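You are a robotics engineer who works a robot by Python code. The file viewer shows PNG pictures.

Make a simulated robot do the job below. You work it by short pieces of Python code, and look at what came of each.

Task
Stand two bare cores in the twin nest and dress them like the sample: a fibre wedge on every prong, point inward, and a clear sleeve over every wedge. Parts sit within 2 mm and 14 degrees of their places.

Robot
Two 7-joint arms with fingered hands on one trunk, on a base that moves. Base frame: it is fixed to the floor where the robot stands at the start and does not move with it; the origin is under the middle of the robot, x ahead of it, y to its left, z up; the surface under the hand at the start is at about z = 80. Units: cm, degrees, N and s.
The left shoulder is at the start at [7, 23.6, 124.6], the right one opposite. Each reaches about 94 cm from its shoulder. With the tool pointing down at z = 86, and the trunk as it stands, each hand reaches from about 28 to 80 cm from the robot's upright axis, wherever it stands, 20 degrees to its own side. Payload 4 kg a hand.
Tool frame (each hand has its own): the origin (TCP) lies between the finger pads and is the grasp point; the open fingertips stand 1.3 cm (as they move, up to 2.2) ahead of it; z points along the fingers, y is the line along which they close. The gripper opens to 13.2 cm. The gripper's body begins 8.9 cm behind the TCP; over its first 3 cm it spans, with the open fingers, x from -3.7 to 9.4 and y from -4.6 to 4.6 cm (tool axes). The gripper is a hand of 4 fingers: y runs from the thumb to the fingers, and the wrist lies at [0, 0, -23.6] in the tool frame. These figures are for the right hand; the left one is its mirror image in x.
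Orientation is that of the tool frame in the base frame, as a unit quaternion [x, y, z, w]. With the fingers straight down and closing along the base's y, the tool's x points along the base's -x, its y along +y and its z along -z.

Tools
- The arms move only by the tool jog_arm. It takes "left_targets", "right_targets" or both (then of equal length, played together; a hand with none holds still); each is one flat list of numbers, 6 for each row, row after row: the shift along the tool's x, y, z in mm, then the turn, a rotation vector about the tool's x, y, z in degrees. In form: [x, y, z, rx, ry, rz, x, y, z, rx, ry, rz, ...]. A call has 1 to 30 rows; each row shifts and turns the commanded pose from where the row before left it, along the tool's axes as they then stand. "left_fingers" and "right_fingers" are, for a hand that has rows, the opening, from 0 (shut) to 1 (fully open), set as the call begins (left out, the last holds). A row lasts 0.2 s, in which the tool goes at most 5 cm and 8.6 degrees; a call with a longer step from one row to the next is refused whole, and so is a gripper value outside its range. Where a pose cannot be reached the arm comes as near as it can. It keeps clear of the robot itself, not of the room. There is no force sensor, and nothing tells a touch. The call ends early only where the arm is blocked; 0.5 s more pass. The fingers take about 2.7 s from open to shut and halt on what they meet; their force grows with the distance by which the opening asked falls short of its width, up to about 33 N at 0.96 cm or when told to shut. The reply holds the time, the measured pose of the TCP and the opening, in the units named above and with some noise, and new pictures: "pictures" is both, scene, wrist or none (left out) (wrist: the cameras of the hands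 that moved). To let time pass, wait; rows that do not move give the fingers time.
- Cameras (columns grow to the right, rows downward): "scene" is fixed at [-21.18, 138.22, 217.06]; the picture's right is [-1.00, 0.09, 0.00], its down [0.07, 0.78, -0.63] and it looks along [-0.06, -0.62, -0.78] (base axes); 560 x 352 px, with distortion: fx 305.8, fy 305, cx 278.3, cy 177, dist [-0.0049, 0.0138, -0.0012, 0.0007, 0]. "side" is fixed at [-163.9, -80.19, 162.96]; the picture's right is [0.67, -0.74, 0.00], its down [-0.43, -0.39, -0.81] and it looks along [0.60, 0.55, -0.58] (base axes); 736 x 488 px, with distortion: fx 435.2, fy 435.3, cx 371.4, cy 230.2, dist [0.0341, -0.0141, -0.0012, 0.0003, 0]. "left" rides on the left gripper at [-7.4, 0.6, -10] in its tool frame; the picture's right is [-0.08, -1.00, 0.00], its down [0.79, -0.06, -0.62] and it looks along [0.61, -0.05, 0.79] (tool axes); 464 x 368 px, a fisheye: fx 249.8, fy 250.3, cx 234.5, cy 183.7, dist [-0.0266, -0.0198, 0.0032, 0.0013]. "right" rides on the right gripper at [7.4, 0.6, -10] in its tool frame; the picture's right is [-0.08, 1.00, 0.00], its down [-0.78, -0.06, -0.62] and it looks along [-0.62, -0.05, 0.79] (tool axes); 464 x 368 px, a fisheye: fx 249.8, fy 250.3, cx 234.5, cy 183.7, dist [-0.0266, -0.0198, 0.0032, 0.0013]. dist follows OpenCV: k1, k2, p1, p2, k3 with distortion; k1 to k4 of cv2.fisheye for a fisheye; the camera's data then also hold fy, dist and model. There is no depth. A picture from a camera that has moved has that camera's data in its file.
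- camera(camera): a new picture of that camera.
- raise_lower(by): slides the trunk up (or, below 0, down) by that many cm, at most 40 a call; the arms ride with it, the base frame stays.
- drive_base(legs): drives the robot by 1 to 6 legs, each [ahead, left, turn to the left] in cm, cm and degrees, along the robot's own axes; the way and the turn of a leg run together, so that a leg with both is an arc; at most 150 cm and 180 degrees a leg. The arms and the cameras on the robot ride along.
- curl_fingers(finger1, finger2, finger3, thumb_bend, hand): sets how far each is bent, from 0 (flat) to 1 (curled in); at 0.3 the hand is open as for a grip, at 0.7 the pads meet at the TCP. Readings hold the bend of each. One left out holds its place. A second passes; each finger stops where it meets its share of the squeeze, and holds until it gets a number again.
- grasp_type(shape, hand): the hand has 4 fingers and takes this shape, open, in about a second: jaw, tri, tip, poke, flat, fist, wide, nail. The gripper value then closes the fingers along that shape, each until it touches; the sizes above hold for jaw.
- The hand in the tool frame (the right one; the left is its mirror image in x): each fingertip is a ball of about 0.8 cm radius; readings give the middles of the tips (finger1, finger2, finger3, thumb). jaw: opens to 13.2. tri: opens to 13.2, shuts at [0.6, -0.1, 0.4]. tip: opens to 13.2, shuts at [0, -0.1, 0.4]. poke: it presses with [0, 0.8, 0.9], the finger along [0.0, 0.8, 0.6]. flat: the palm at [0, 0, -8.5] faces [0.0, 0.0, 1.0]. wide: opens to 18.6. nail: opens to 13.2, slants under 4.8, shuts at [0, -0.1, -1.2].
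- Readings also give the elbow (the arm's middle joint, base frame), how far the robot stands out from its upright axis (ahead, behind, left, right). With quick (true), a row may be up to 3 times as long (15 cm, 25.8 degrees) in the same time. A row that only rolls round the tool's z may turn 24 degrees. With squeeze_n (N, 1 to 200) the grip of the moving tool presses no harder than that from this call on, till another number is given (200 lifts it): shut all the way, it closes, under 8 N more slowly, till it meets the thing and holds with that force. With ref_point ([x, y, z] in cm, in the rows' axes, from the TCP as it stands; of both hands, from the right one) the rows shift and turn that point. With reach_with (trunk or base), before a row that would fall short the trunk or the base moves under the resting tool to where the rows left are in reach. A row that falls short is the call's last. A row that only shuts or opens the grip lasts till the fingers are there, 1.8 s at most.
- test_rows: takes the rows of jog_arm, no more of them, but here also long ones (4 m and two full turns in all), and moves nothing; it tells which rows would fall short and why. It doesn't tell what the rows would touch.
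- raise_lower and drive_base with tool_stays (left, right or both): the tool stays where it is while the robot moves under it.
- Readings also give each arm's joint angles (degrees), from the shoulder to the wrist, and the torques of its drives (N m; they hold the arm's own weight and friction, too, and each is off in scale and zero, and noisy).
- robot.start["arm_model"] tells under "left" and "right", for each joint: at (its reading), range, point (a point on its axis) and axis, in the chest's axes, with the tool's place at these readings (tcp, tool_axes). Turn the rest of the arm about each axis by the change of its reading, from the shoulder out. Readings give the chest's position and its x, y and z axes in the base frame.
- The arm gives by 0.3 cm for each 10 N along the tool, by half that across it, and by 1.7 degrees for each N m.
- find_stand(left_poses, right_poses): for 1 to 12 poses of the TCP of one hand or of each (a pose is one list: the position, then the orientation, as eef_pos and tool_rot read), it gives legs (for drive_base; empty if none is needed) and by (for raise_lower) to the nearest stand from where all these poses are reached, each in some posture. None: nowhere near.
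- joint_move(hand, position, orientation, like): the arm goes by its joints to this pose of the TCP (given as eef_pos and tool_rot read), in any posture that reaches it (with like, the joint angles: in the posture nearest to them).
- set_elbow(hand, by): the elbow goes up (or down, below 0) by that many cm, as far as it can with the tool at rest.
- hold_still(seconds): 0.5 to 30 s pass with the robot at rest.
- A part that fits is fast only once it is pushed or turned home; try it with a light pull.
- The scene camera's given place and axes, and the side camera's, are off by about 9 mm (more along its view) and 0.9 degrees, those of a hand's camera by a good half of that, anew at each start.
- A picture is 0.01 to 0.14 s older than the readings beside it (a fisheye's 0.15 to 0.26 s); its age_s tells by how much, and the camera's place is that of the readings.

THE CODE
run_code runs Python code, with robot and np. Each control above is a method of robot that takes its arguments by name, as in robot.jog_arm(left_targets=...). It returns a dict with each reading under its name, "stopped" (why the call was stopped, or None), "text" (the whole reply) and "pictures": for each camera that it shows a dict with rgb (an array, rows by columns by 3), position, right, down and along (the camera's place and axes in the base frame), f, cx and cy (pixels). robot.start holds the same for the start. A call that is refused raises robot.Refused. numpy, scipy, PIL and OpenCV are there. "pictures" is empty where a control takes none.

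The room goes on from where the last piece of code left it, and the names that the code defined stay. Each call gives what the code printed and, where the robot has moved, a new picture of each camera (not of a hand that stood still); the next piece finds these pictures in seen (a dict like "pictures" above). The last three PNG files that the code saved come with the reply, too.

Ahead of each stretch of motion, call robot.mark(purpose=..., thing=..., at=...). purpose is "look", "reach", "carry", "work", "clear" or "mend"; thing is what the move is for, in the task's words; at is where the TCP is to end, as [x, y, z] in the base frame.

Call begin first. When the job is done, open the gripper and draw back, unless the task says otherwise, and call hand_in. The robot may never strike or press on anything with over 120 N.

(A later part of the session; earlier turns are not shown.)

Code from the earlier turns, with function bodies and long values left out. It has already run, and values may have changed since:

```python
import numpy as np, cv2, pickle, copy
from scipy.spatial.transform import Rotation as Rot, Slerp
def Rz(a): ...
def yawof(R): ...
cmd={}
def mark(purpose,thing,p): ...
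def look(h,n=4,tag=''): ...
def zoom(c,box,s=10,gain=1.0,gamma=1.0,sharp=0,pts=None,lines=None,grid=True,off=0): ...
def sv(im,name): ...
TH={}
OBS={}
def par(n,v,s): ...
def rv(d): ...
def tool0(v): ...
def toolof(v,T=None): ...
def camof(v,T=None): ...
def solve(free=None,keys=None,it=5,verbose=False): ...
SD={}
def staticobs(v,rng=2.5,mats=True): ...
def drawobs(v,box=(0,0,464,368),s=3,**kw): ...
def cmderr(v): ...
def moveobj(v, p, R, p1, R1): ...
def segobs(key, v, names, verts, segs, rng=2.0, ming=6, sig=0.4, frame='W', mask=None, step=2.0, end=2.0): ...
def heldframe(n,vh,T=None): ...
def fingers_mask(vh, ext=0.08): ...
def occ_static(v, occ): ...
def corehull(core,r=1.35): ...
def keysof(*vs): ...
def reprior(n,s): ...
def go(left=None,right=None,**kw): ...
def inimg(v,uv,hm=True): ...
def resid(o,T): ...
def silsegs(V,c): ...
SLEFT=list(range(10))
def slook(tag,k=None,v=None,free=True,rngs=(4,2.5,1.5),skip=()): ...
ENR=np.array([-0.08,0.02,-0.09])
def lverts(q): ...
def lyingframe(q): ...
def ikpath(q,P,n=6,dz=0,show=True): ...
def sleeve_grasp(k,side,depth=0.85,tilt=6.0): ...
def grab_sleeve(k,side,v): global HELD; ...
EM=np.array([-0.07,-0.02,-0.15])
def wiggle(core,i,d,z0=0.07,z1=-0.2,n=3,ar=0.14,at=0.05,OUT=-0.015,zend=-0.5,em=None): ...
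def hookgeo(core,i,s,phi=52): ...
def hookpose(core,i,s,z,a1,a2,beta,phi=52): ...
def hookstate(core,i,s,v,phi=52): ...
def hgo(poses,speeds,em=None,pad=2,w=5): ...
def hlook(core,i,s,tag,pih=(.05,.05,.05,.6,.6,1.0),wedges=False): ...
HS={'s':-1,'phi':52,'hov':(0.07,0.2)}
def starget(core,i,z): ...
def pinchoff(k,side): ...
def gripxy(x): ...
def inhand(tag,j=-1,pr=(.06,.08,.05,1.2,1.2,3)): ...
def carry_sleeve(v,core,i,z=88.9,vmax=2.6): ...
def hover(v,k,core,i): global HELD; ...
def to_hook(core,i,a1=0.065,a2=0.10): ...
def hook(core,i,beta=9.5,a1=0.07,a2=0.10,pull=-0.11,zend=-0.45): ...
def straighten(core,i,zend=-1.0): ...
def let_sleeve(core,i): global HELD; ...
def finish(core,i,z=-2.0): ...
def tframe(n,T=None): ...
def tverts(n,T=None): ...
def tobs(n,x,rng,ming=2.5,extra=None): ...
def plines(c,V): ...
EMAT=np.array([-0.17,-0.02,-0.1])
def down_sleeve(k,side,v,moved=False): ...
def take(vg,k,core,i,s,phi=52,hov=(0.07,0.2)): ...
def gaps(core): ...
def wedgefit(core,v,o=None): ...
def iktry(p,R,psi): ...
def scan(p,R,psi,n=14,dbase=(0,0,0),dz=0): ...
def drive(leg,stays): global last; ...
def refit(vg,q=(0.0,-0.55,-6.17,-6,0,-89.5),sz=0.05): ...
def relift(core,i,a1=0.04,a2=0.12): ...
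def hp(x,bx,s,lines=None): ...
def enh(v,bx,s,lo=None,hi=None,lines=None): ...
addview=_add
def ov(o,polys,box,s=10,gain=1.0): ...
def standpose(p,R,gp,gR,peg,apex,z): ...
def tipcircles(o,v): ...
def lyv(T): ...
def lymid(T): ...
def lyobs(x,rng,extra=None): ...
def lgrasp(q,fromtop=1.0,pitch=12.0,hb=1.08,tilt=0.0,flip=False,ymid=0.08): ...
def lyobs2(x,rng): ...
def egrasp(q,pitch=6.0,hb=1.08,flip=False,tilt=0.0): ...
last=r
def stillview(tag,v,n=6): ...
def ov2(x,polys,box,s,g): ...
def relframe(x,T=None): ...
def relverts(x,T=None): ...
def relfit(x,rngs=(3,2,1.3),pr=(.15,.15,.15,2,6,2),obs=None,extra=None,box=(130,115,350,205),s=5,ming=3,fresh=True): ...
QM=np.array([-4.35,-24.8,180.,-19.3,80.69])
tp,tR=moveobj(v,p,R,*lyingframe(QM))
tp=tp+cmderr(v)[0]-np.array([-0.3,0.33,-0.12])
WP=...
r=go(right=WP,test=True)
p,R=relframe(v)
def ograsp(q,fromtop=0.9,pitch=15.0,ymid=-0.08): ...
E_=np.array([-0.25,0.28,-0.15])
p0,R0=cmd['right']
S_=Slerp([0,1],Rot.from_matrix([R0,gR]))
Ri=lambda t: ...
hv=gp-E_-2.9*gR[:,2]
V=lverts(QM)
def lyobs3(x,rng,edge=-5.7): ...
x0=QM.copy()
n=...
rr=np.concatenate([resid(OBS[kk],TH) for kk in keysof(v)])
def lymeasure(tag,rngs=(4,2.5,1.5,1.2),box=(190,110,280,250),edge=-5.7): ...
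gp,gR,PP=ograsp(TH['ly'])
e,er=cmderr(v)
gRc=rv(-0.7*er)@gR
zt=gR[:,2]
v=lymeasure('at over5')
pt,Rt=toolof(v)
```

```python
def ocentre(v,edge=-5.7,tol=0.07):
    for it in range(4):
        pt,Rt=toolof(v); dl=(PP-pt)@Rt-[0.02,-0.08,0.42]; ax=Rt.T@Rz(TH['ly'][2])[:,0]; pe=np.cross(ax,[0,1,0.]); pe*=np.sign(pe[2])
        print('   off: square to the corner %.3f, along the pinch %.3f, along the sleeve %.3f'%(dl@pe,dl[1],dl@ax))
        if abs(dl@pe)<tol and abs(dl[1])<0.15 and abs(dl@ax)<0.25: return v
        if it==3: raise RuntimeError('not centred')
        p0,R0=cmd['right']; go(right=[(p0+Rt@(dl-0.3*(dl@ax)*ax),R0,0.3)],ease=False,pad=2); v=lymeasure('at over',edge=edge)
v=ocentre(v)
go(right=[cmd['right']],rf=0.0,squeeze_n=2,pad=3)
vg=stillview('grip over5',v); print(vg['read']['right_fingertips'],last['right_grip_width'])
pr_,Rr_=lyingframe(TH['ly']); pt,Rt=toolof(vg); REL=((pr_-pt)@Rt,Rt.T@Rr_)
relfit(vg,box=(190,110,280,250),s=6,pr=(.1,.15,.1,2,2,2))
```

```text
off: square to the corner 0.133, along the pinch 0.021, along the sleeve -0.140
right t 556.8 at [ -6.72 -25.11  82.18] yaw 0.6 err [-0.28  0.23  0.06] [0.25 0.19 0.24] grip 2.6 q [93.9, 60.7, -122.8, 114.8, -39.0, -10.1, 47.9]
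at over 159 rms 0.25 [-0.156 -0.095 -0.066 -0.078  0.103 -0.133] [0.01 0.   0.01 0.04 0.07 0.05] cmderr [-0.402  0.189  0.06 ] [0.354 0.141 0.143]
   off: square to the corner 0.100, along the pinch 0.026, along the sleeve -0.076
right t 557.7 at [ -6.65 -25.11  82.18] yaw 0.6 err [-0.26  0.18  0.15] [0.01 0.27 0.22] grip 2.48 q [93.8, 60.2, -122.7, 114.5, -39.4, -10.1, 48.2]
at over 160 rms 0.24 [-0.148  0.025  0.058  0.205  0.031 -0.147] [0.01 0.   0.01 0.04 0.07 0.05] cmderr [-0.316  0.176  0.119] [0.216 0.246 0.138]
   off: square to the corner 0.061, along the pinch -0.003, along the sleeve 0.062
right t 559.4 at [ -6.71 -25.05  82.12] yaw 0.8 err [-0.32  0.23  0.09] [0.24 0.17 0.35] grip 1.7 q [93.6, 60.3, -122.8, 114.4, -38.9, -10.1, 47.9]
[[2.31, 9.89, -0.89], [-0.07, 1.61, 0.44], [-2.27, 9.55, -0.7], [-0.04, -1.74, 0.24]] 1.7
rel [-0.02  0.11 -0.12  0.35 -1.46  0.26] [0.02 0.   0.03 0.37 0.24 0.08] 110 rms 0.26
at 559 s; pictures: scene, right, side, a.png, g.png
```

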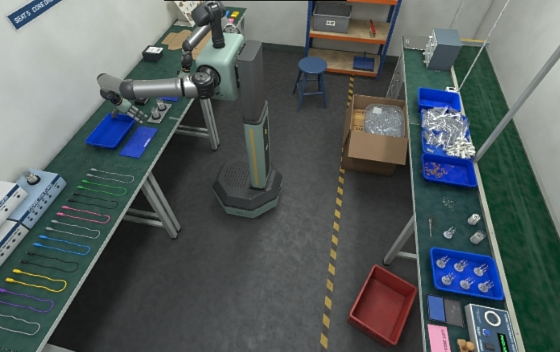

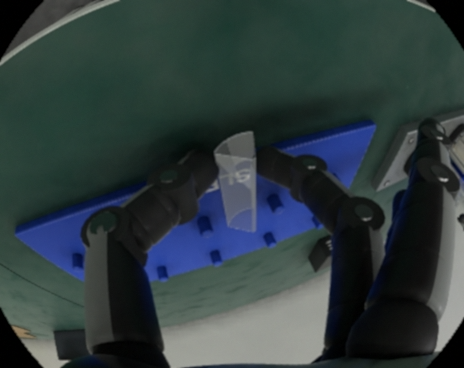

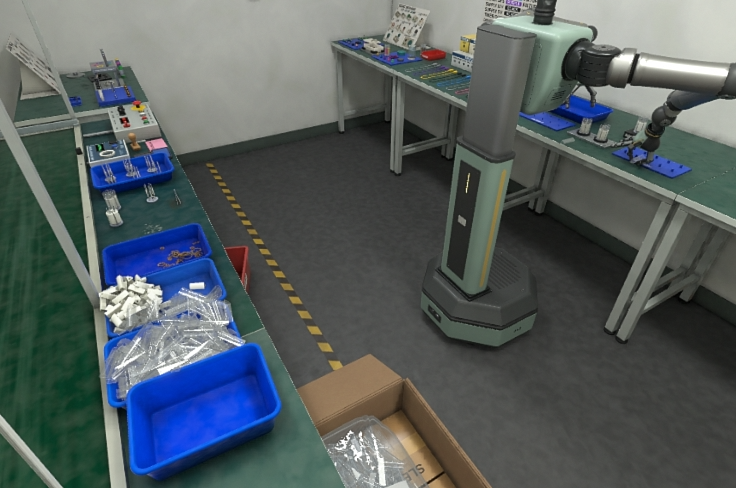

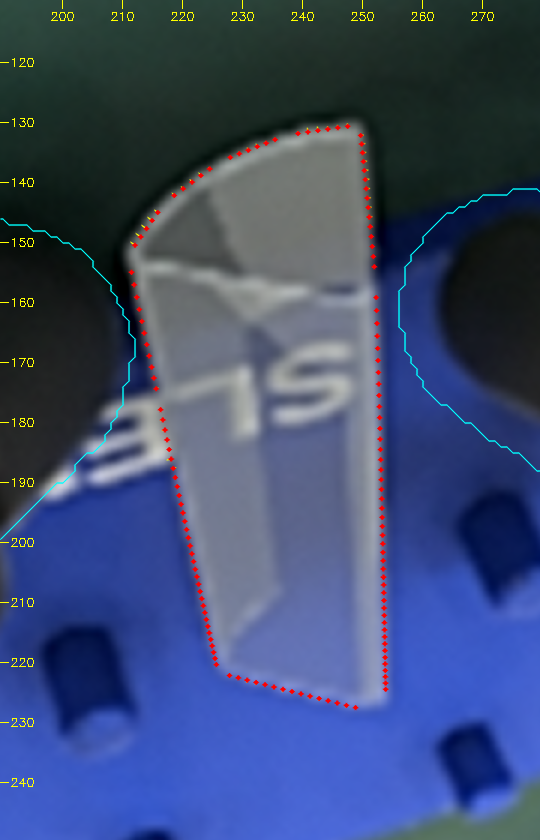

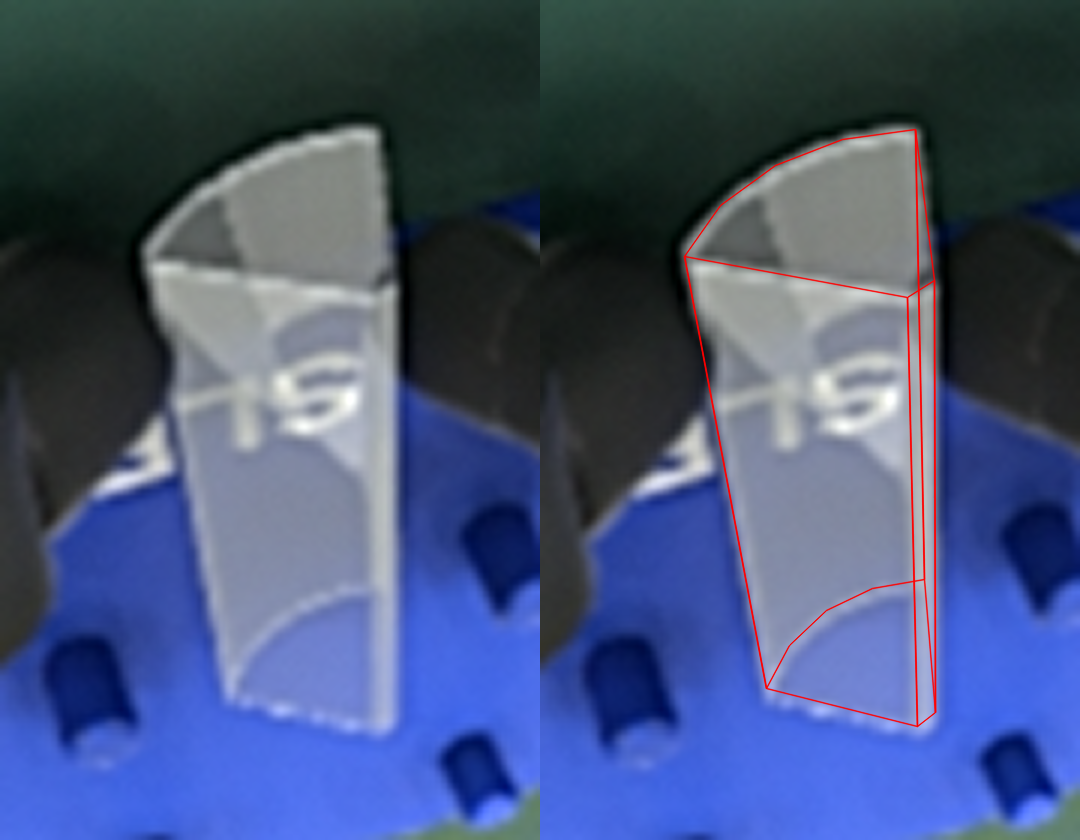

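```python
p0,R0=cmd['right']; mark('mend','clear sleeve',p0+[0,0,0.8])
go(right=[(p0+[0,0,0.8],R0,0.3)],ease=False,pad=2)
va=look('right',4,tag='lift a'); addview(va); wa=last['right_grip_width']
relfit(va,box=(190,110,280,250),s=6,pr=(.1,.15,.15,3,4,2),fresh=False,rngs=(4,2.5,1.3))
robot.hold_still(seconds=1.0)
vb=look('right',4,tag='lift b'); addview(vb); print(wa,vb['read']['right_grip_width'],vb['read']['right_fingertips'])
relfit(vb,box=(190,110,280,250),s=6,pr=(.1,.15,.15,3,4,2),fresh=False)
sv(np.hstack([zoom(x,(190,110,280,250),5,gain=1.4,sharp=1) for x in(vg,va,vb)]),'a.png')
```

```text
right t 560.6 at [ -6.43 -24.89  82.75] yaw 0.5 err [-0.04  0.39 -0.08] [0.26 0.21 0.13] grip 1.74 q [94.5, 60.6, -122.2, 115.1, -40.2, -9.8, 48.6]
rel [-0.06  0.11 -0.16  0.2  -3.34  0.26] [0.02 0.   0.03 0.35 0.21 0.07] 119 rms 0.14
1.74 1.74 [[2.31, 9.89, -0.89], [-0.07, 1.61, 0.44], [-2.3, 9.64, -0.61], [-0.03, -1.79, 0.31]]
rel [-0.06  0.11 -0.16  0.23 -3.36  0.27] [0.02 0.   0.03 0.35 0.21 0.07] 119 rms 0.15
at 562 s; pictures: scene, right, side, g.png, a.png
```

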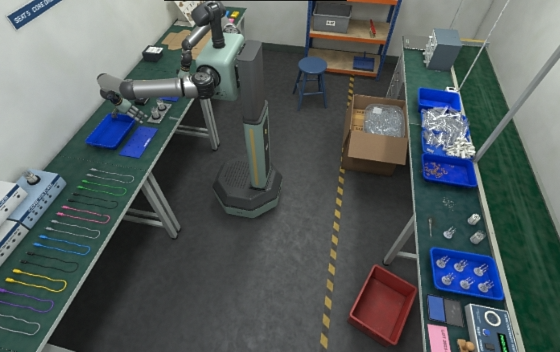

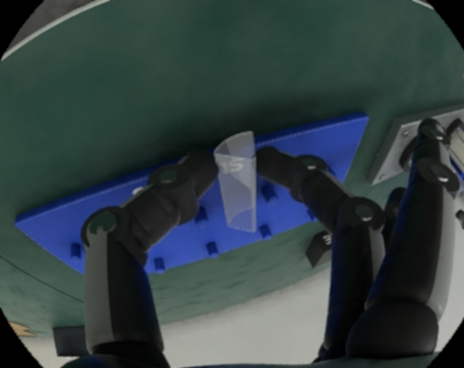

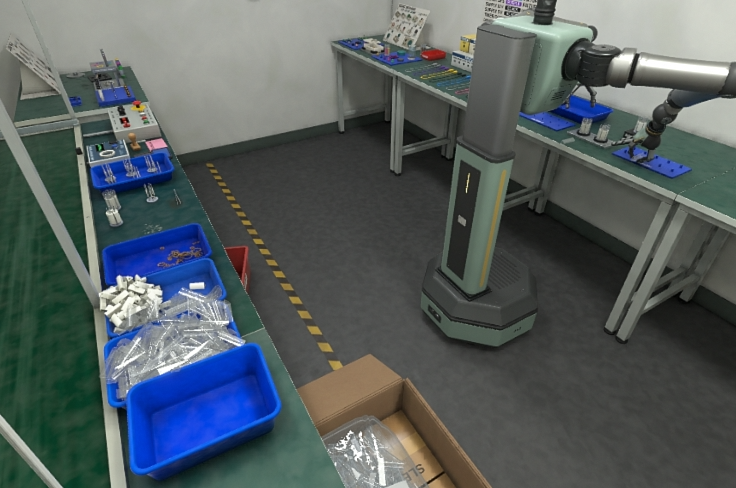

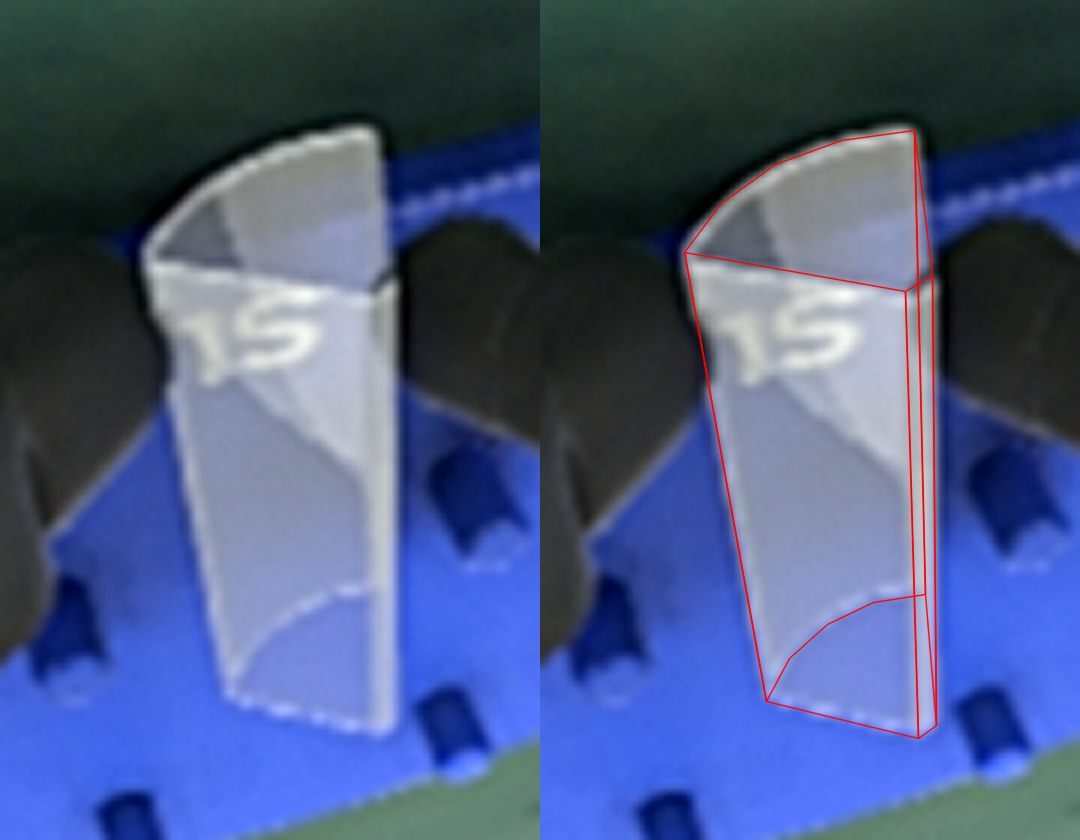

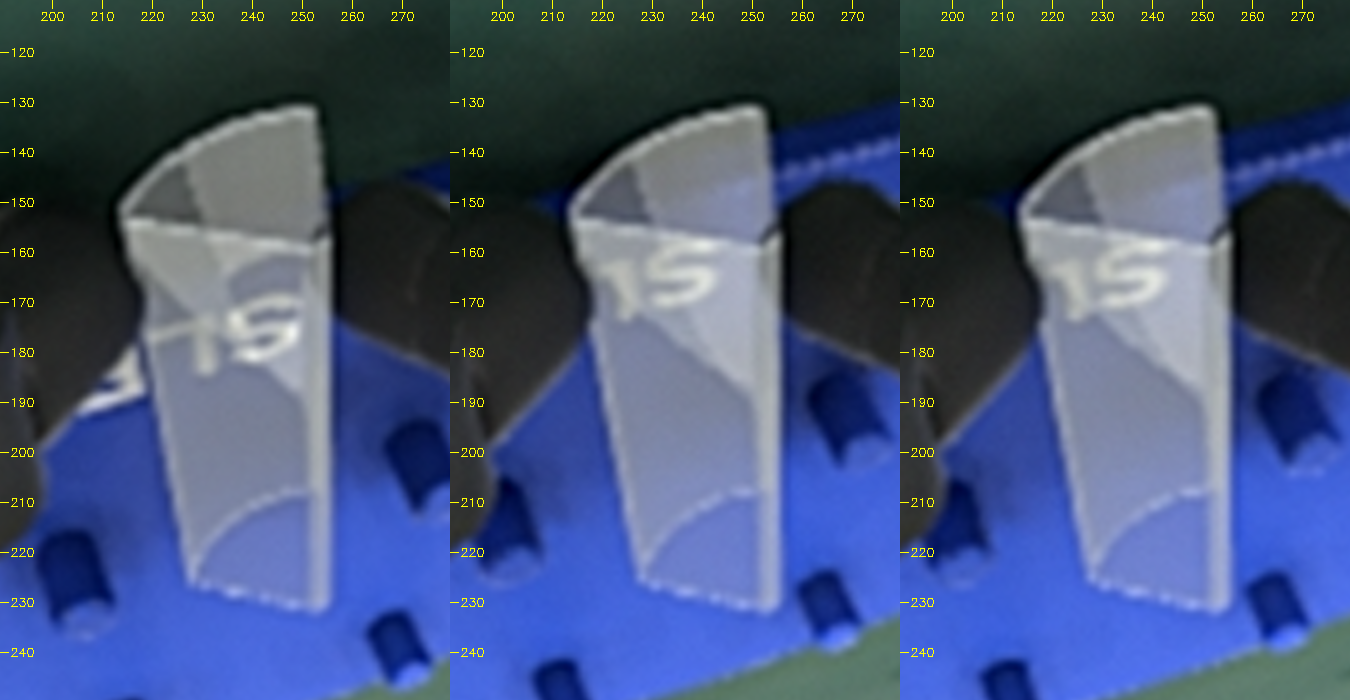

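```python
po_,Ro_=toolof(vg); p0_,R0_=tool0(vb); TH['v%d'%vb['id']][:]=TH['v%d'%vg['id']]
def standplan(x,peg,apex,zf=82.6,ts=(0.1,0.25,0.4,0.55,0.7,0.85,1.0),E=(-0.25,0.25,-0.12),zmid=83.4):
    p,R=relframe(x); R1=Rz(apex); p1=np.r_[peg+0.1*R1[:2,0],zf]; S_=Slerp([0,1],Rot.from_matrix([R,R1])); W_=[]
    for t in ts:
        f=p*(1-t)+p1*t; f[2]=max(f[2],zf)+(zmid-zf)*np.sin(np.pi*t)**0.7 if t<1 else zf
        a,b=moveobj(x,p,R,f,S_(t).as_matrix()); W_.append((a+t*(cmderr(x)[0]-np.array(E)),b))
    return W_
PEG=np.array([-1.18,-27.29]); W_=standplan(vb,PEG,298)
pts=np.array([[2.3,10,-0.8],[-2.3,10,-0.8],[0,2.1,.46],[0,-2.2,.4],[9.4,-4.6,-8.9],[9.4,4.6,-8.9],[-4,4.6,-8.9],[-4,-8.5,-8],[0,0,-23.6]])
pt,Rt=toolof(vb); VT=(relverts(vb)-pt)@Rt
for a,b in W_: print(a.round(1),'sleeve low %.2f'%(a+VT@b.T)[:,2].min(),'hand low',(a+pts@b.T)[:,2].round(1),'max y %.1f'%(a+pts@b.T)[:,1].max())
print(W_[-1][1][:,2]); ikpath(last['right_joint angles'],[cmd['right']]+W_)
r=go(right=[(a,b,1.5) for a,b in W_],test=True); print(r['text'] if isinstance(r,dict) else r)
```

```text
[ -6.4 -25.   83.9] sleeve low 82.07 hand low [ 88.3  88.8  84.3  82.7  89.3  92.9  94.3  88.4 105.6] max y -15.8
[ -6.  -24.8  85.4] sleeve low 82.42 hand low [ 91.3  90.7  86.   84.   92.1  96.6  94.8  87.7 105.9] max y -16.5
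[ -5.4 -24.9  86.8] sleeve low 82.66 hand low [ 93.4  91.6  87.5  85.3  94.8  99.5  94.5  87.1 105. ] max y -18.0
[ -4.5 -25.3  87.8] sleeve low 82.84 hand low [ 94.4  91.7  88.5  86.5  97.  101.4  93.4  86.6 103.2] max y -20.3
[ -3.4 -26.   88.5] sleeve low 82.93 hand low [ 94.4  90.8  89.1  87.5  98.7 102.1  91.6  86.3 100.4] max y -23.2
[ -2.3 -27.   88.8] sleeve low 82.92 hand low [ 93.2  89.   89.1  88.2  99.6 101.5  89.2  86.2  97.1] max y -26.5
[ -1.3 -28.3  88.5] sleeve low 82.71 hand low [91.  86.4 88.4 88.5 99.5 99.5 86.4 86.2 93.3] max y -27.6
[ 0.12   0.972 -0.203]
     [ 72.  64. -89. 109. -55.  -3.  50.] 0.0
     [ 75.  63. -92. 102. -55.  12.  60.] 0.0
     [ 76.  62. -93.  93. -54.  27.  68.] 0.0
     [ 74.  61. -94.  85. -52.  40.  77.] 0.0
     [ 70.  60. -92.  77. -49.  52.  88.] 0.0
     [ 63.  59. -87.  71. -44.  61. 101.] 0.0
     [ 53.  58. -78.  66. -38.  67. 116.] 0.0
every row is in reach
right fingertips at the last pose, as now bent (base frame): [[42.2, -60.7, 90.9], [35.0, -56.5, 88.4], [41.6, -61.1, 86.3], [31.8, -55.3, 88.4]]
at 562 s; pictures: scene, side
```

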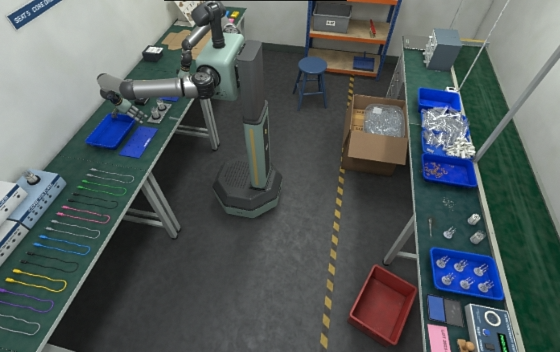

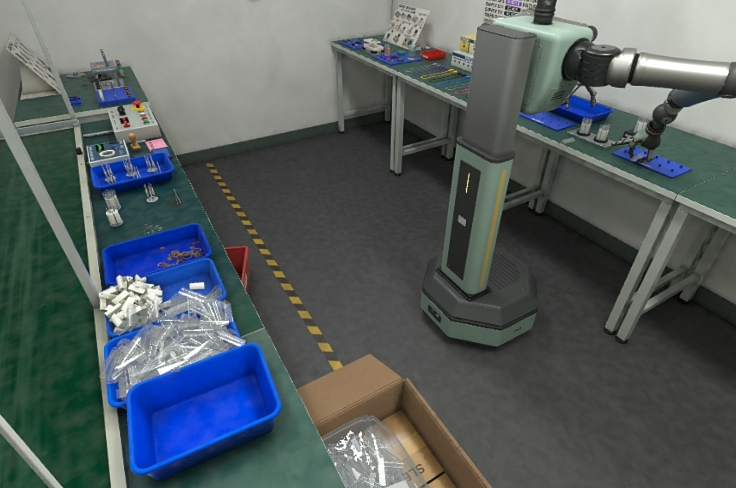

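```python
W_=standplan(vb,PEG,298,zf=82.6,zmid=84.0)
mark('mend','clear sleeve',W_[-1][0]-[0,0,1.9])
go(right=[(a,b,1.5) for a,b in W_],w=5.5,pad=3)
print(last['right_grip_width'],[ (k,last[k]) for k in last if 'elbow' in k])
def statview(tag,occ=(),n=6,rngs=(6,3,1.5),sp=0.2):
    x=look('right',n,tag=tag); addview(x,sp,0.15)
    for rng in rngs:
        staticobs(x,rng); [OBS.pop((x['id'],kk),None) for kk in('rL1','rR1')]; occ_static(x,[f(x) for f in occ]+[corehull('nR',2.05),corehull('nL',2.05)]); solve(['v%d'%x['id']],keysof(x))
    rr=np.concatenate([resid(OBS[kk],TH) for kk in keysof(x)]); print(tag,len(rr),'rms %.2f'%np.sqrt(np.minimum(rr**2,2).mean()),TH['v%d'%x['id']],SD['v%d'%x['id']].round(2),'cmderr',*cmderr(x))
    for kk in keysof(x): OBS.pop(kk)
    return x
v=statview('over peg',[relverts])
relfit(v,box=(190,110,280,275),s=6,pr=(.05,.05,.05,1,1.5,1),fresh=False); p,R=relframe(v); print('foot',p.round(2),'incentre-peg',(p-0.1*R[:,0])[:2]-PEG,'axis',R[:,2].round(3))
def pegrings(pg): return [np.array([np.r_[pg+0.43*np.array([np.cos(a),np.sin(a)]),z] for a in np.linspace(0,2*np.pi,24)]) for z in(80.69,81.8)]
V=relverts(v); sv(ov(v,[V[:7],V[7:]]+pegrings(PEG)+pegrings(PEG+[0,5])+pegrings(PEG+[0,-5]),(190,180,280,320),6,1.4),'a.png')
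```

```text
right t 567.7 at [ -1.47 -27.89  88.35] yaw -96.6 err [-0.19  0.41 -0.18] [0.32 0.25 0.41] grip 1.74 q [54.4, 59.5, -83.3, 68.5, -28.1, 67.7, 123.2]
1.74 [('left_elbow', [37.57, 7.81, 126.7]), ('right_elbow', [-4.48, -70.76, 113.81])]
over peg 87 rms 0.15 [-0.011  0.149  0.133 -0.068 -0.072 -0.161] [0.02 0.04 0.04 0.05 0.11 0.03] cmderr [-0.305  0.427 -0.218] [0.096 0.252 0.25 ]
rel [-0.02  0.1  -0.2   0.44 -3.64  0.42] [0.02 0.   0.02 0.33 0.2  0.07] 115 rms 0.17
foot [ -1.25 -27.25  82.54] incentre-peg [-0.123  0.126] axis [0.011 0.007 1.   ]
at 568 s; pictures: scene, right, side, g.png, a.png
```

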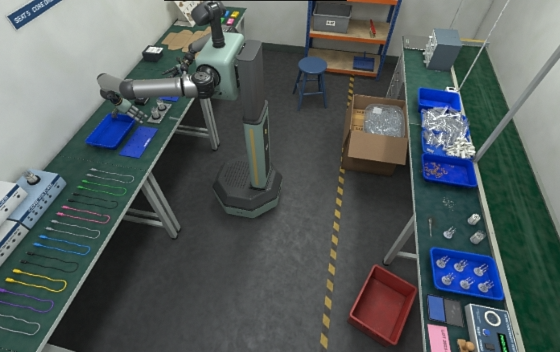

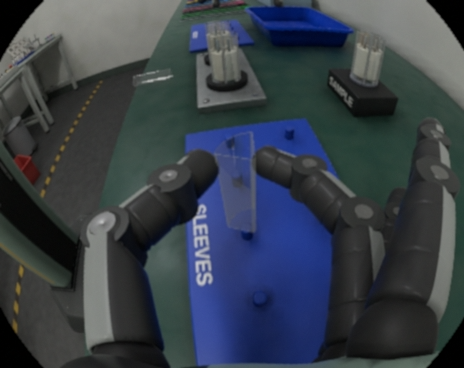

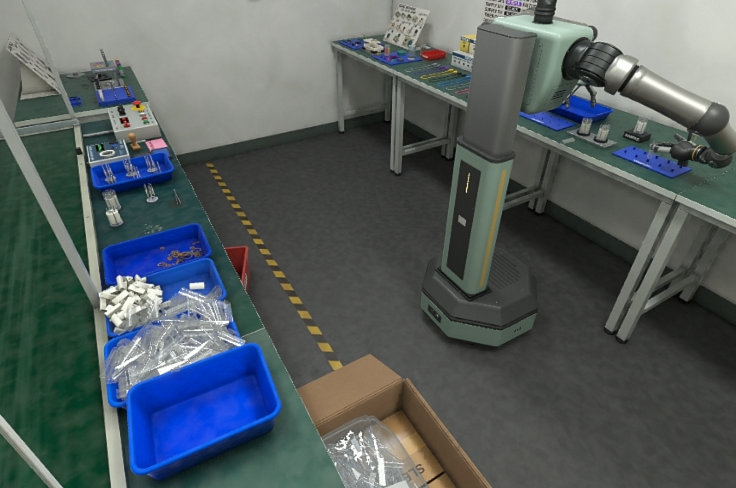

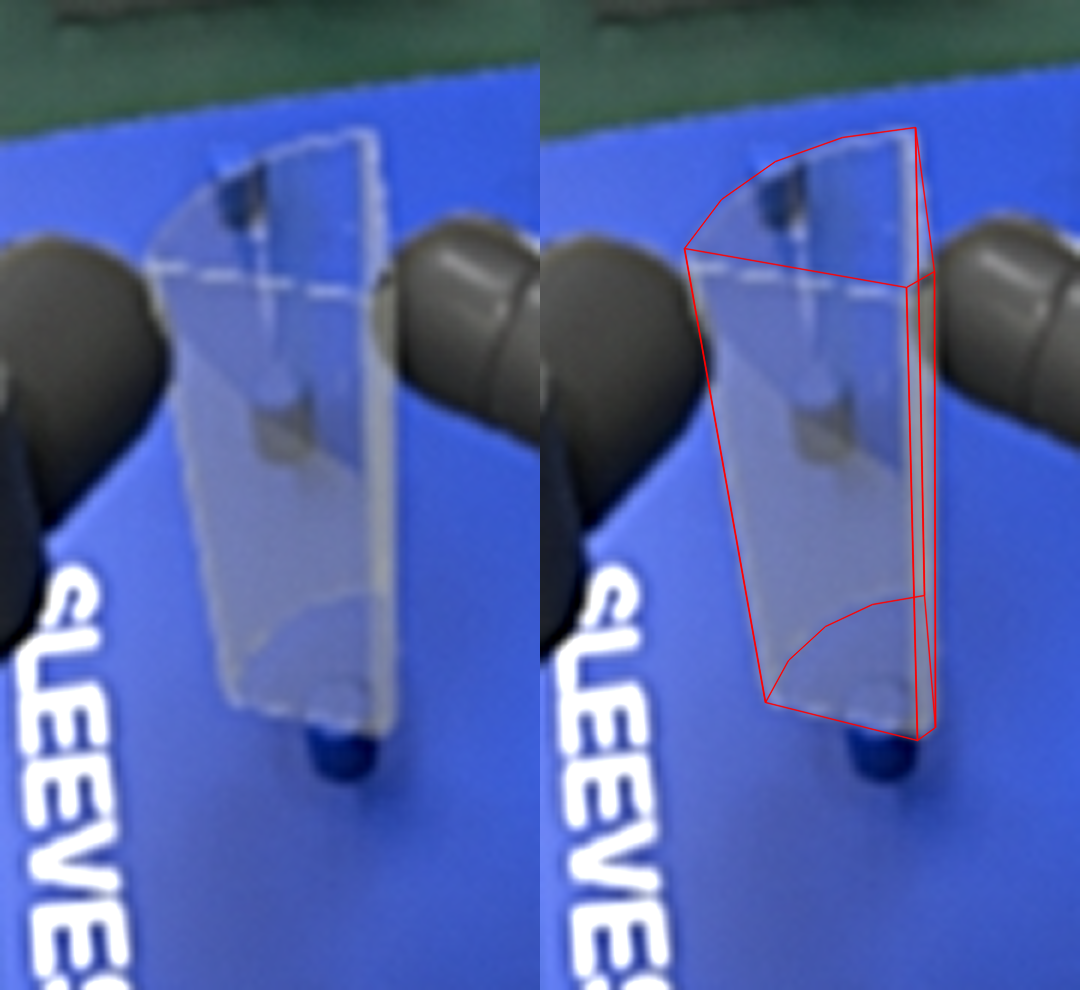

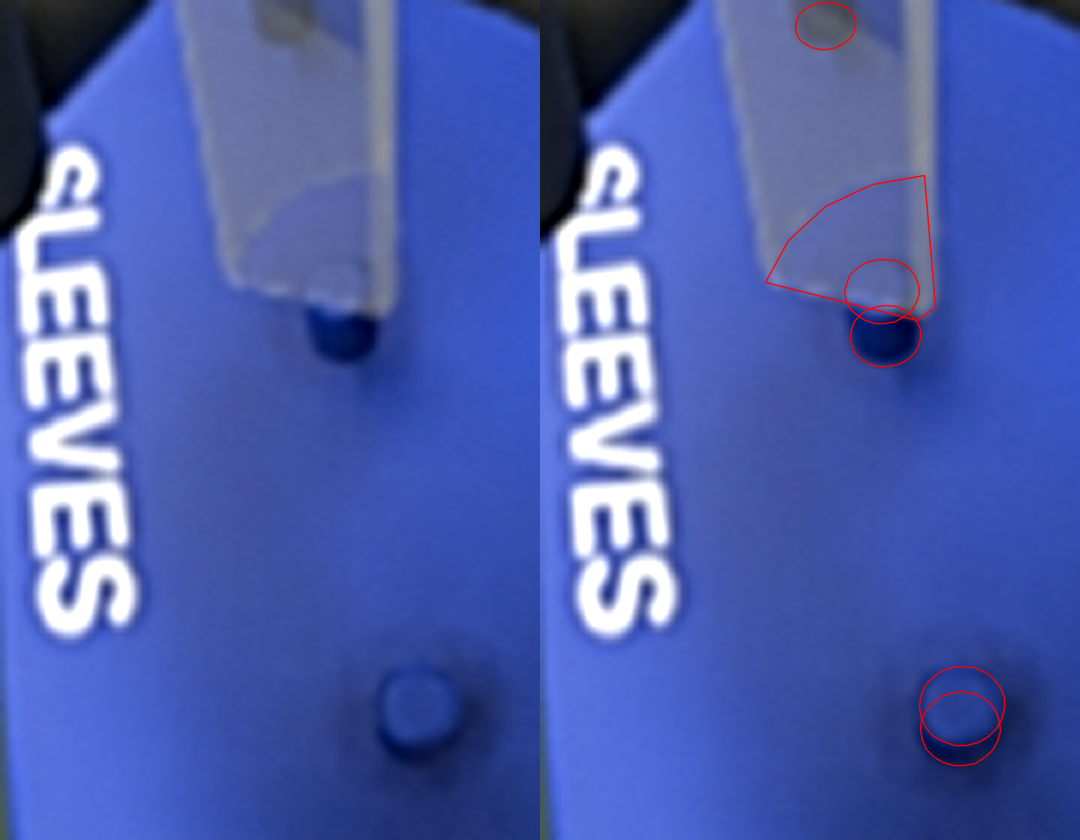

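```python
p0,R0=cmd['right']; dxy=np.array([0.10,-0.08,0])
go(right=[(p0+dxy+[0,0,-0.45],R0,0.3),(p0+dxy+[0,0,-1.3],R0,0.4),(p0+dxy+[0,0,-1.74],R0,0.25)],ease=False,pad=2)
v=statview('on peg',[relverts])
relfit(v,box=(190,110,280,275),s=6,pr=(.1,.05,.1,1.5,2.5,1.5),fresh=False); p,R=relframe(v); print('foot',p.round(2),'incentre-peg',(p-0.1*R[:,0])[:2]-PEG,'axis',R[:,2].round(3),last['right_grip_width'])
```

```text
right t 569.9 at [ -1.24 -27.99  86.75] yaw -96.7 err [-0.05  0.38 -0.04] [0.2  0.35 0.4 ] grip 1.74 q [54.1, 57.3, -84.6, 64.8, -27.7, 69.2, 121.9]
on peg 92 rms 0.17 [-0.05   0.015  0.129 -0.114  0.008 -0.162] [0.02 0.04 0.03 0.05 0.11 0.03] cmderr [-0.205  0.343 -0.128] [0.134 0.212 0.27 ]
rel [-0.01  0.1  -0.21  0.53 -3.36  0.4 ] [0.02 0.   0.03 0.36 0.22 0.08] 119 rms 0.18
foot [ -1.05 -27.41  80.91] incentre-peg [ 0.08  -0.031] axis [0.01  0.001 1.   ] 1.74
at 570 s; pictures: scene, right, side, g.png
```

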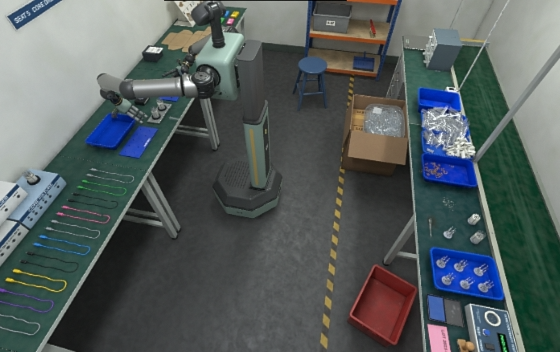

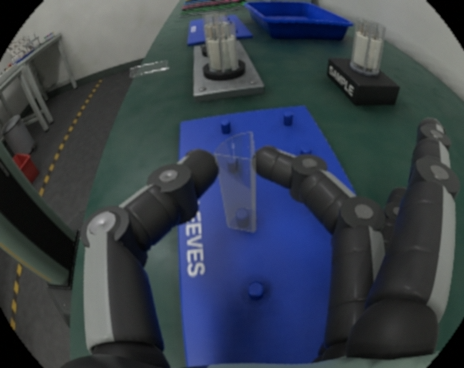

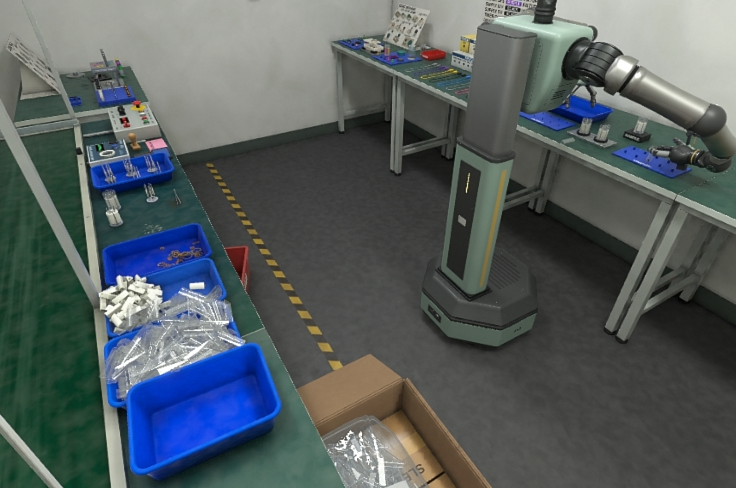

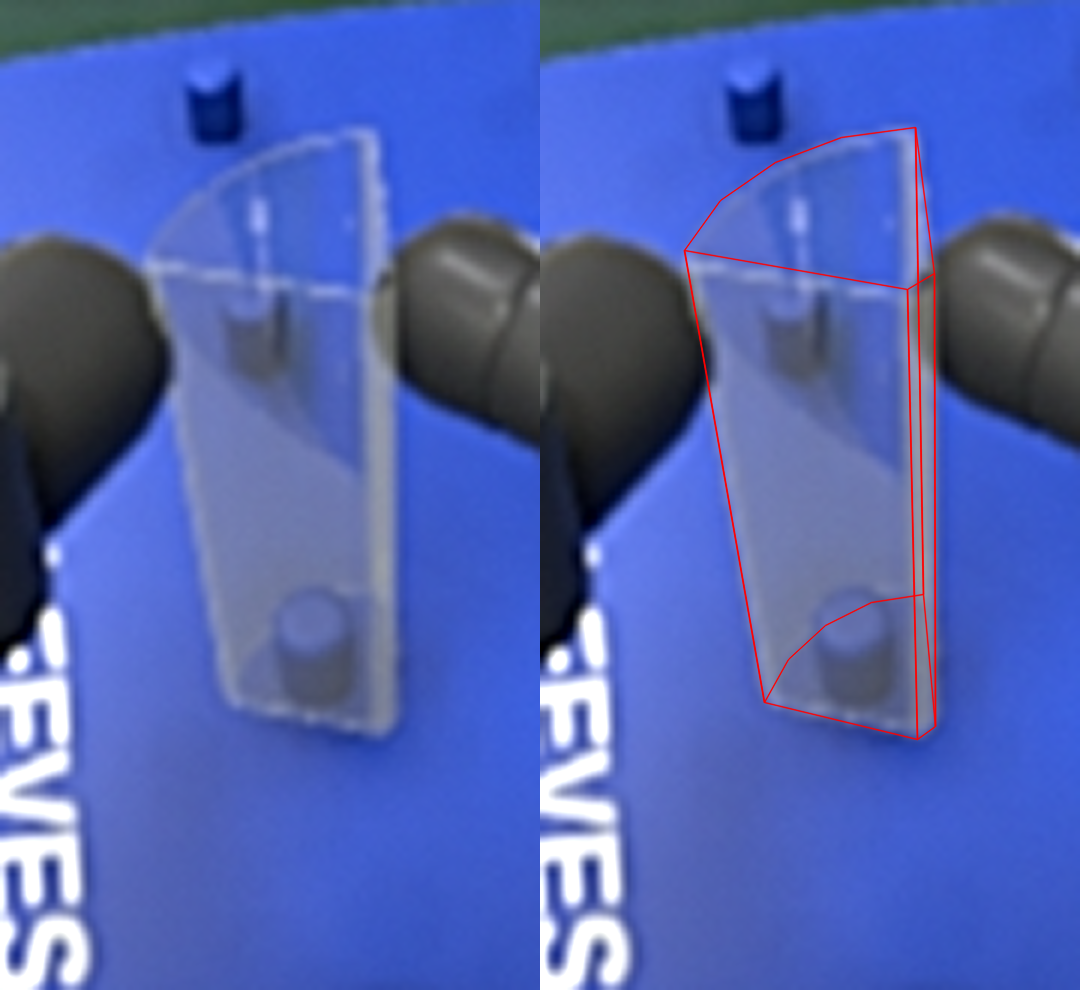

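```python
def release_and_over(k,dz,p,R):
    p0,R0=cmd['right']; go(right=[(p0+[0,0,dz],R0,0.2)],ease=False,pad=2)
    go(right=[cmd['right']],rf=0.23)
    par(k,np.r_[p[:2],np.degrees(np.arctan2(R[1,0],R[0,0]))%360],[.12,.12,4]); SLEFT[:]=[int(k[1])]
    gp,gR,psi=sleeve_grasp(k,'T'); hv=gp-EMAT+[0,0,2.8]; p0,R0=cmd['right']; S_=Slerp([0,1],Rot.from_matrix([R0,gR])); Ri=lambda t:S_(t).as_matrix(); print('psi',psi)
    mark('reach','clear sleeve',gp)
    W_=[(p0+[0,0,0.8],R0,0.7),(p0+[0,0,2.4],R0,1.2),(np.r_[0.8*p0[:2]+0.2*hv[:2],90.2],Ri(0.15),1.2),(np.r_[0.4*p0[:2]+0.6*hv[:2],90.5],Ri(0.6),1.2),(hv,gR,1.0)]
    r=go(right=W_,test=True); t=r['text'] if isinstance(r,dict) else r; print(t[:200]); assert 'every row is in reach' in t
    go(right=W_,w=7.5,pad=3)
    v=look('right',4,tag='pre '+k); addview(v,0.2,0.15); reprior(k,[.15,.15,5]); return slook('pre '+k,k,v=v,rngs=(5,2.9,2,1.5))
EMAT[:]=[-0.2,0.3,-0.18]
v=release_and_over('s2',-0.16,p,R)
sv(drawobs(v,(170,50,300,190),6,sharp=1,gain=1.4),'a.png')
```

```text
right t 570.6 at [ -1.23 -27.94  86.52] yaw -96.7 err [-0.05  0.43 -0.11] [0.26 0.29 0.36] grip 1.74 q [53.9, 57.1, -84.7, 64.6, -27.7, 69.2, 121.7]
right t 572.3 at [ -1.23 -27.96  86.53] yaw -96.7 err [-0.04  0.41 -0.1 ] [0.26 0.29 0.36] grip 3.0 q [53.9, 57.1, -84.7, 64.6, -27.7, 69.2, 121.7]
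psi 28.86811139410952
every row is in reach
right fingertips at the last pose, as now bent (base frame): [[29.7, -46.7, 91.9], [33.4, -53.6, 89.6], [34.2, -45.9, 91.7], [34.4, -58.2, 89.3]]
right t 578.2 at [ -1.   -27.34  89.69] yaw 29.0 err [-0.17  0.37 -0.25] [0.25 0.57 0.17] grip 2.98 q [111.3, 37.0, -132.4, 93.0, -57.5, 21.3, 24.8]
pre s2 n 140 rms 0.25 view [-0.037 -0.105 -0.081  0.117  0.093  0.089] sd [0.03 0.02 0.01 0.06 0.08 0.08] cmderr [-0.082  0.423 -0.189] [0.447 0.614 0.233] [ -1.028 -27.541 298.964]
at 578 s; pictures: scene, right, side, a.png
```

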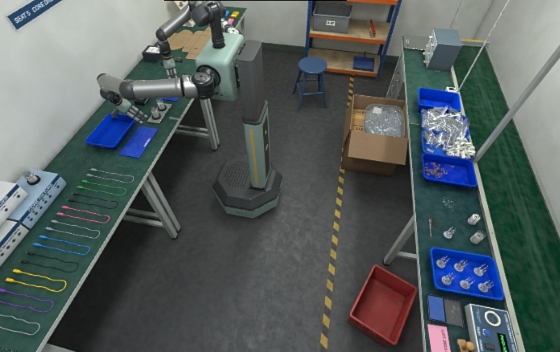

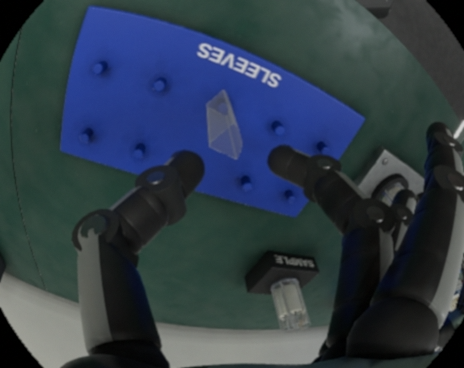

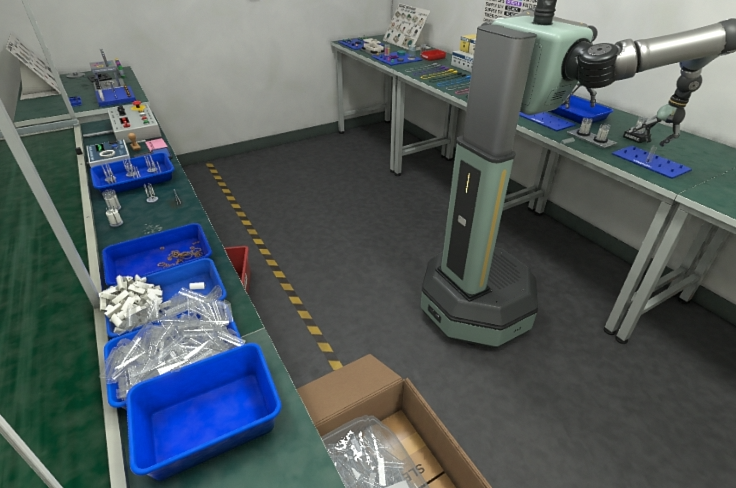

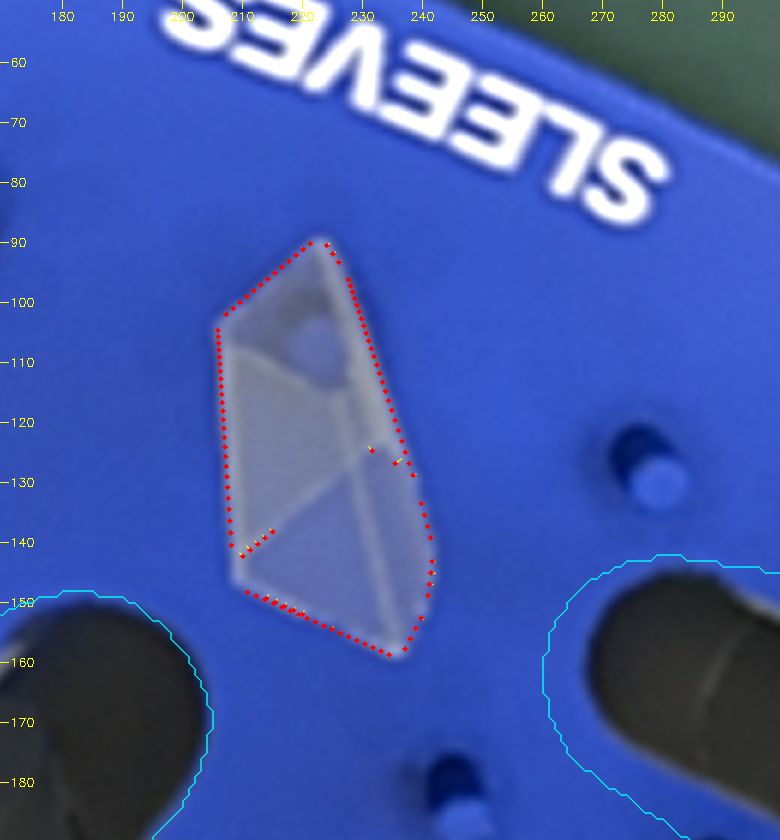

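```python
EMAT[:]=[-0.15,0.35,-0.2]
vg,w=grab_sleeve('s2','T',v); gripxy(vg)
```

```text
right t 579.5 at [ -0.87 -27.63  87.01] yaw 29.0 err [ 0.05  0.32 -0.14] [0.18 0.54 0.19] grip 2.98 q [104.2, 39.1, -125.9, 90.9, -60.8, 15.9, 21.7]
at s2 n 186 rms 0.26 view [ 0.011 -0.031  0.082 -0.064  0.191 -0.079] sd [0.02 0.01 0.01 0.05 0.06 0.08] cmderr [ 0.023  0.342 -0.218] [0.217 0.584 0.132] [ -1.007 -27.539 299.032]
   pinch off by: across 0.048 along 0.103 up 0.025 yaw 0.1
right t 580.2 at [ -0.98 -27.63  87.  ] yaw 29.0 err [ 0.    0.28 -0.15] [0.18 0.54 0.19] grip 2.98 q [104.3, 39.3, -125.9, 91.3, -60.8, 15.8, 21.8]
at s2 n 186 rms 0.24 view [ 0.096  0.008 -0.038 -0.057  0.174 -0.019] sd [0.02 0.01 0.01 0.05 0.06 0.08] cmderr [ 0.018  0.274 -0.21 ] [0.22  0.587 0.158] [ -1.    -27.544 299.303]
   pinch off by: across -0.034 along 0.081 up 0.017 yaw 0.3
right t 582.0 at [ -0.98 -27.62  86.99] yaw 29.1 err [ 0.01  0.29 -0.16] [0.19 0.54 0.31] grip 1.6 q [104.3, 39.3, -125.9, 91.2, -60.8, 15.8, 21.8]
tips [[2.31, 9.51, -0.58], [-0.05, 1.43, 0.48], [-2.3, 9.43, -0.5], [0.06, -1.79, 0.31]]
grip s2 n 26 rms 0.04 view [ 0.013  0.013  0.039 -0.012  0.002  0.042] sd [0.04 0.03 0.02 0.11 0.13 0.1 ] cmderr [-0.059  0.283 -0.144] [0.267 0.433 0.229] 
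expected in hand [  0.082  -0.616  -6.303  -6.03   -0.057 -89.748]
ih [  0.014  -0.458  -6.237  -5.006   0.257 -91.201] [0.01 0.01 0.03 0.09 0.15 0.34] (np.int64(55), np.int64(29), np.int64(42)) rms 0.18 width 1.6
   in the pinch: point [-0.02  -0.902] ridge [-0.059  0.924] rim z -0.43
at 582 s; pictures: scene, right, side, g.png
```

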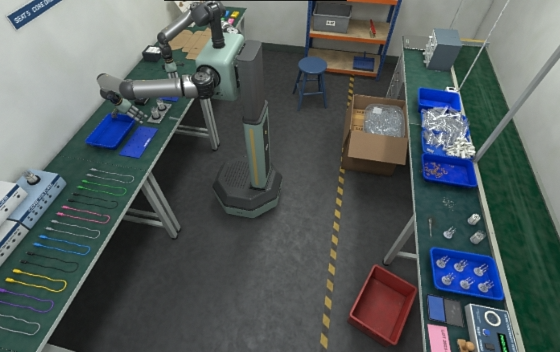

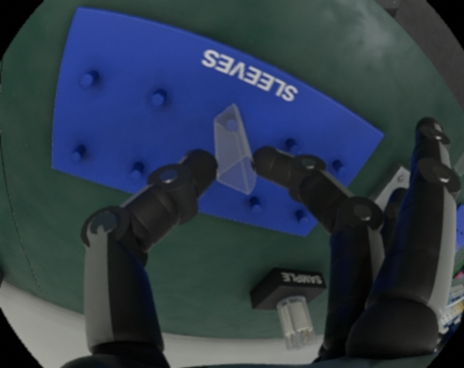

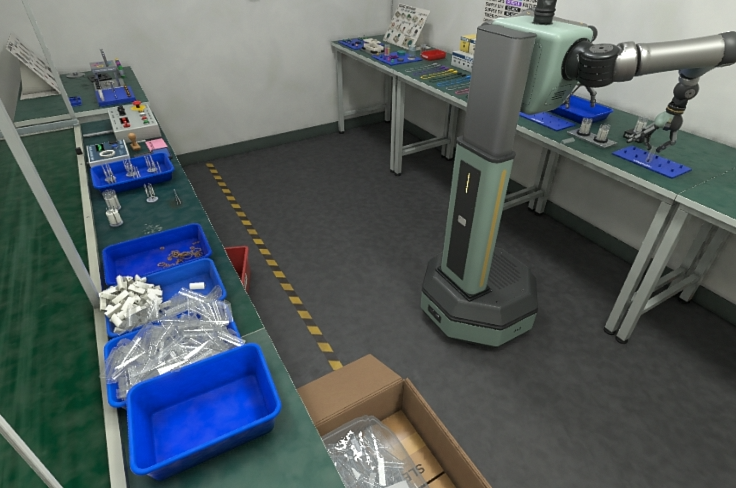

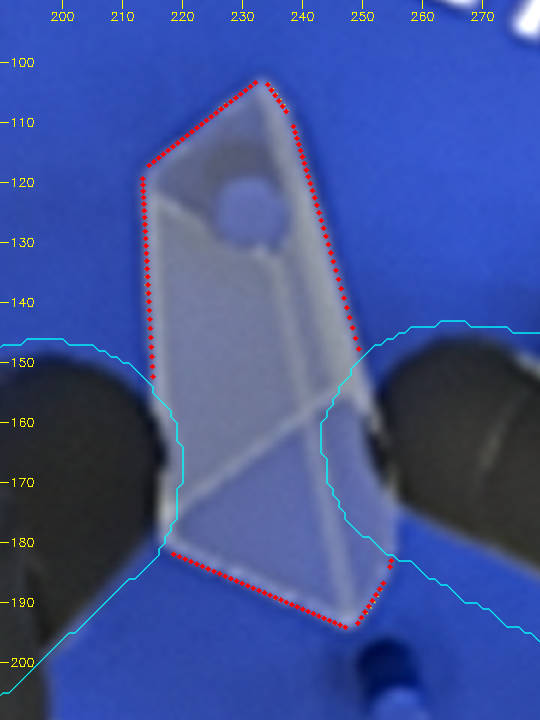

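```python
HS.update(s=-1,phi=37,hov=(-0.23,0.40)); ENR[:]=[-0.25,0.35,0.0]; EM[:]=[-0.25,0.3,-0.08]
p,R=heldframe('ih',vg)
T_=[moveobj(vg,p,R,*starget('nR',1,88.9)),moveobj(vg,p,R,*hookpose('nR',1,-1,0.3,0.05,0.1,9.5,37)),moveobj(vg,p,R,*hookpose('nR',1,-1,-2,0,0,0,37))]
print([(a.round(2),round(yawof(b),1)) for a,b in T_],TH['wg'])
r=go(right=[(cmd['right'][0]+[0,0,8],cmd['right'][1],4)]+[(a,b,4) for a,b in T_],test=True); t=r['text'] if isinstance(r,dict) else r; print(t); assert 'every row is in reach' in t
d,rot=hover(vg,'s2','nR',1); gaps('nR')
```

```text
[(array([ 1.1 , -2.31, 95.22]), np.float64(-7.7)), (array([ 1.14, -2.67, 92.93]), np.float64(-7.7)), (array([ 0.28, -3.45, 90.56]), np.float64(-7.6))] [0.735 0.393 0.919 0.66  4.006 0.11 ]
every row is in reach
right fingertips at the last pose, as now bent (base frame): [[44.0, -23.4, 91.9], [42.8, -31.6, 90.2], [48.1, -25.4, 91.9], [41.4, -34.6, 90.1]]
right t 587.4 at [ 1.19 -2.08 95.14] yaw -7.5 err [-0.11  0.3   0.06] [0.43 0.28 0.18] grip 1.6 q [107.1, -0.7, -119.1, 69.3, -72.4, 30.8, 75.5]
yaw -7.656620132533727
hover s nR1 ih [  0.072  -0.478  -6.244  -5.239  -0.119 -91.316] sd [0.02 0.01 0.02 0.13 0.22 0.39] core [ 0.134 -4.289 10.809] zw 86.171 rms 0.19 0.34 0.09 cmderr [-0.264  0.223 -0.041]
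   wedges [[-0.06, 0.02, -8.91], [-0.01, 0.09, -2.63], [-0.01, 0.01, -2.19], [0.01, -0.01, -3.83], [-0.05, 0.04, -2.5]]
   sleeve foot against wedge top: out 0.233 tang -0.125 up 2.670 | lean 5.2 7.9 | yaw -1.4 (wedge -2.6)
   in the pinch: point [-0.038 -0.898] ridge [-0.08   0.929] rim z -0.42
   hook corner: flank -0.053 back 0.261 up 2.534 | lean 9.4 side 0.8 | yaw 0.7
   gaps i|i+1 (inner, outer) [(0.27, 0.44), (0.34, 0.37), (0.35, 0.33), (0.24, 0.29), (0.36, 0.22)]
at 588 s; pictures: scene, right, side, m.png
```

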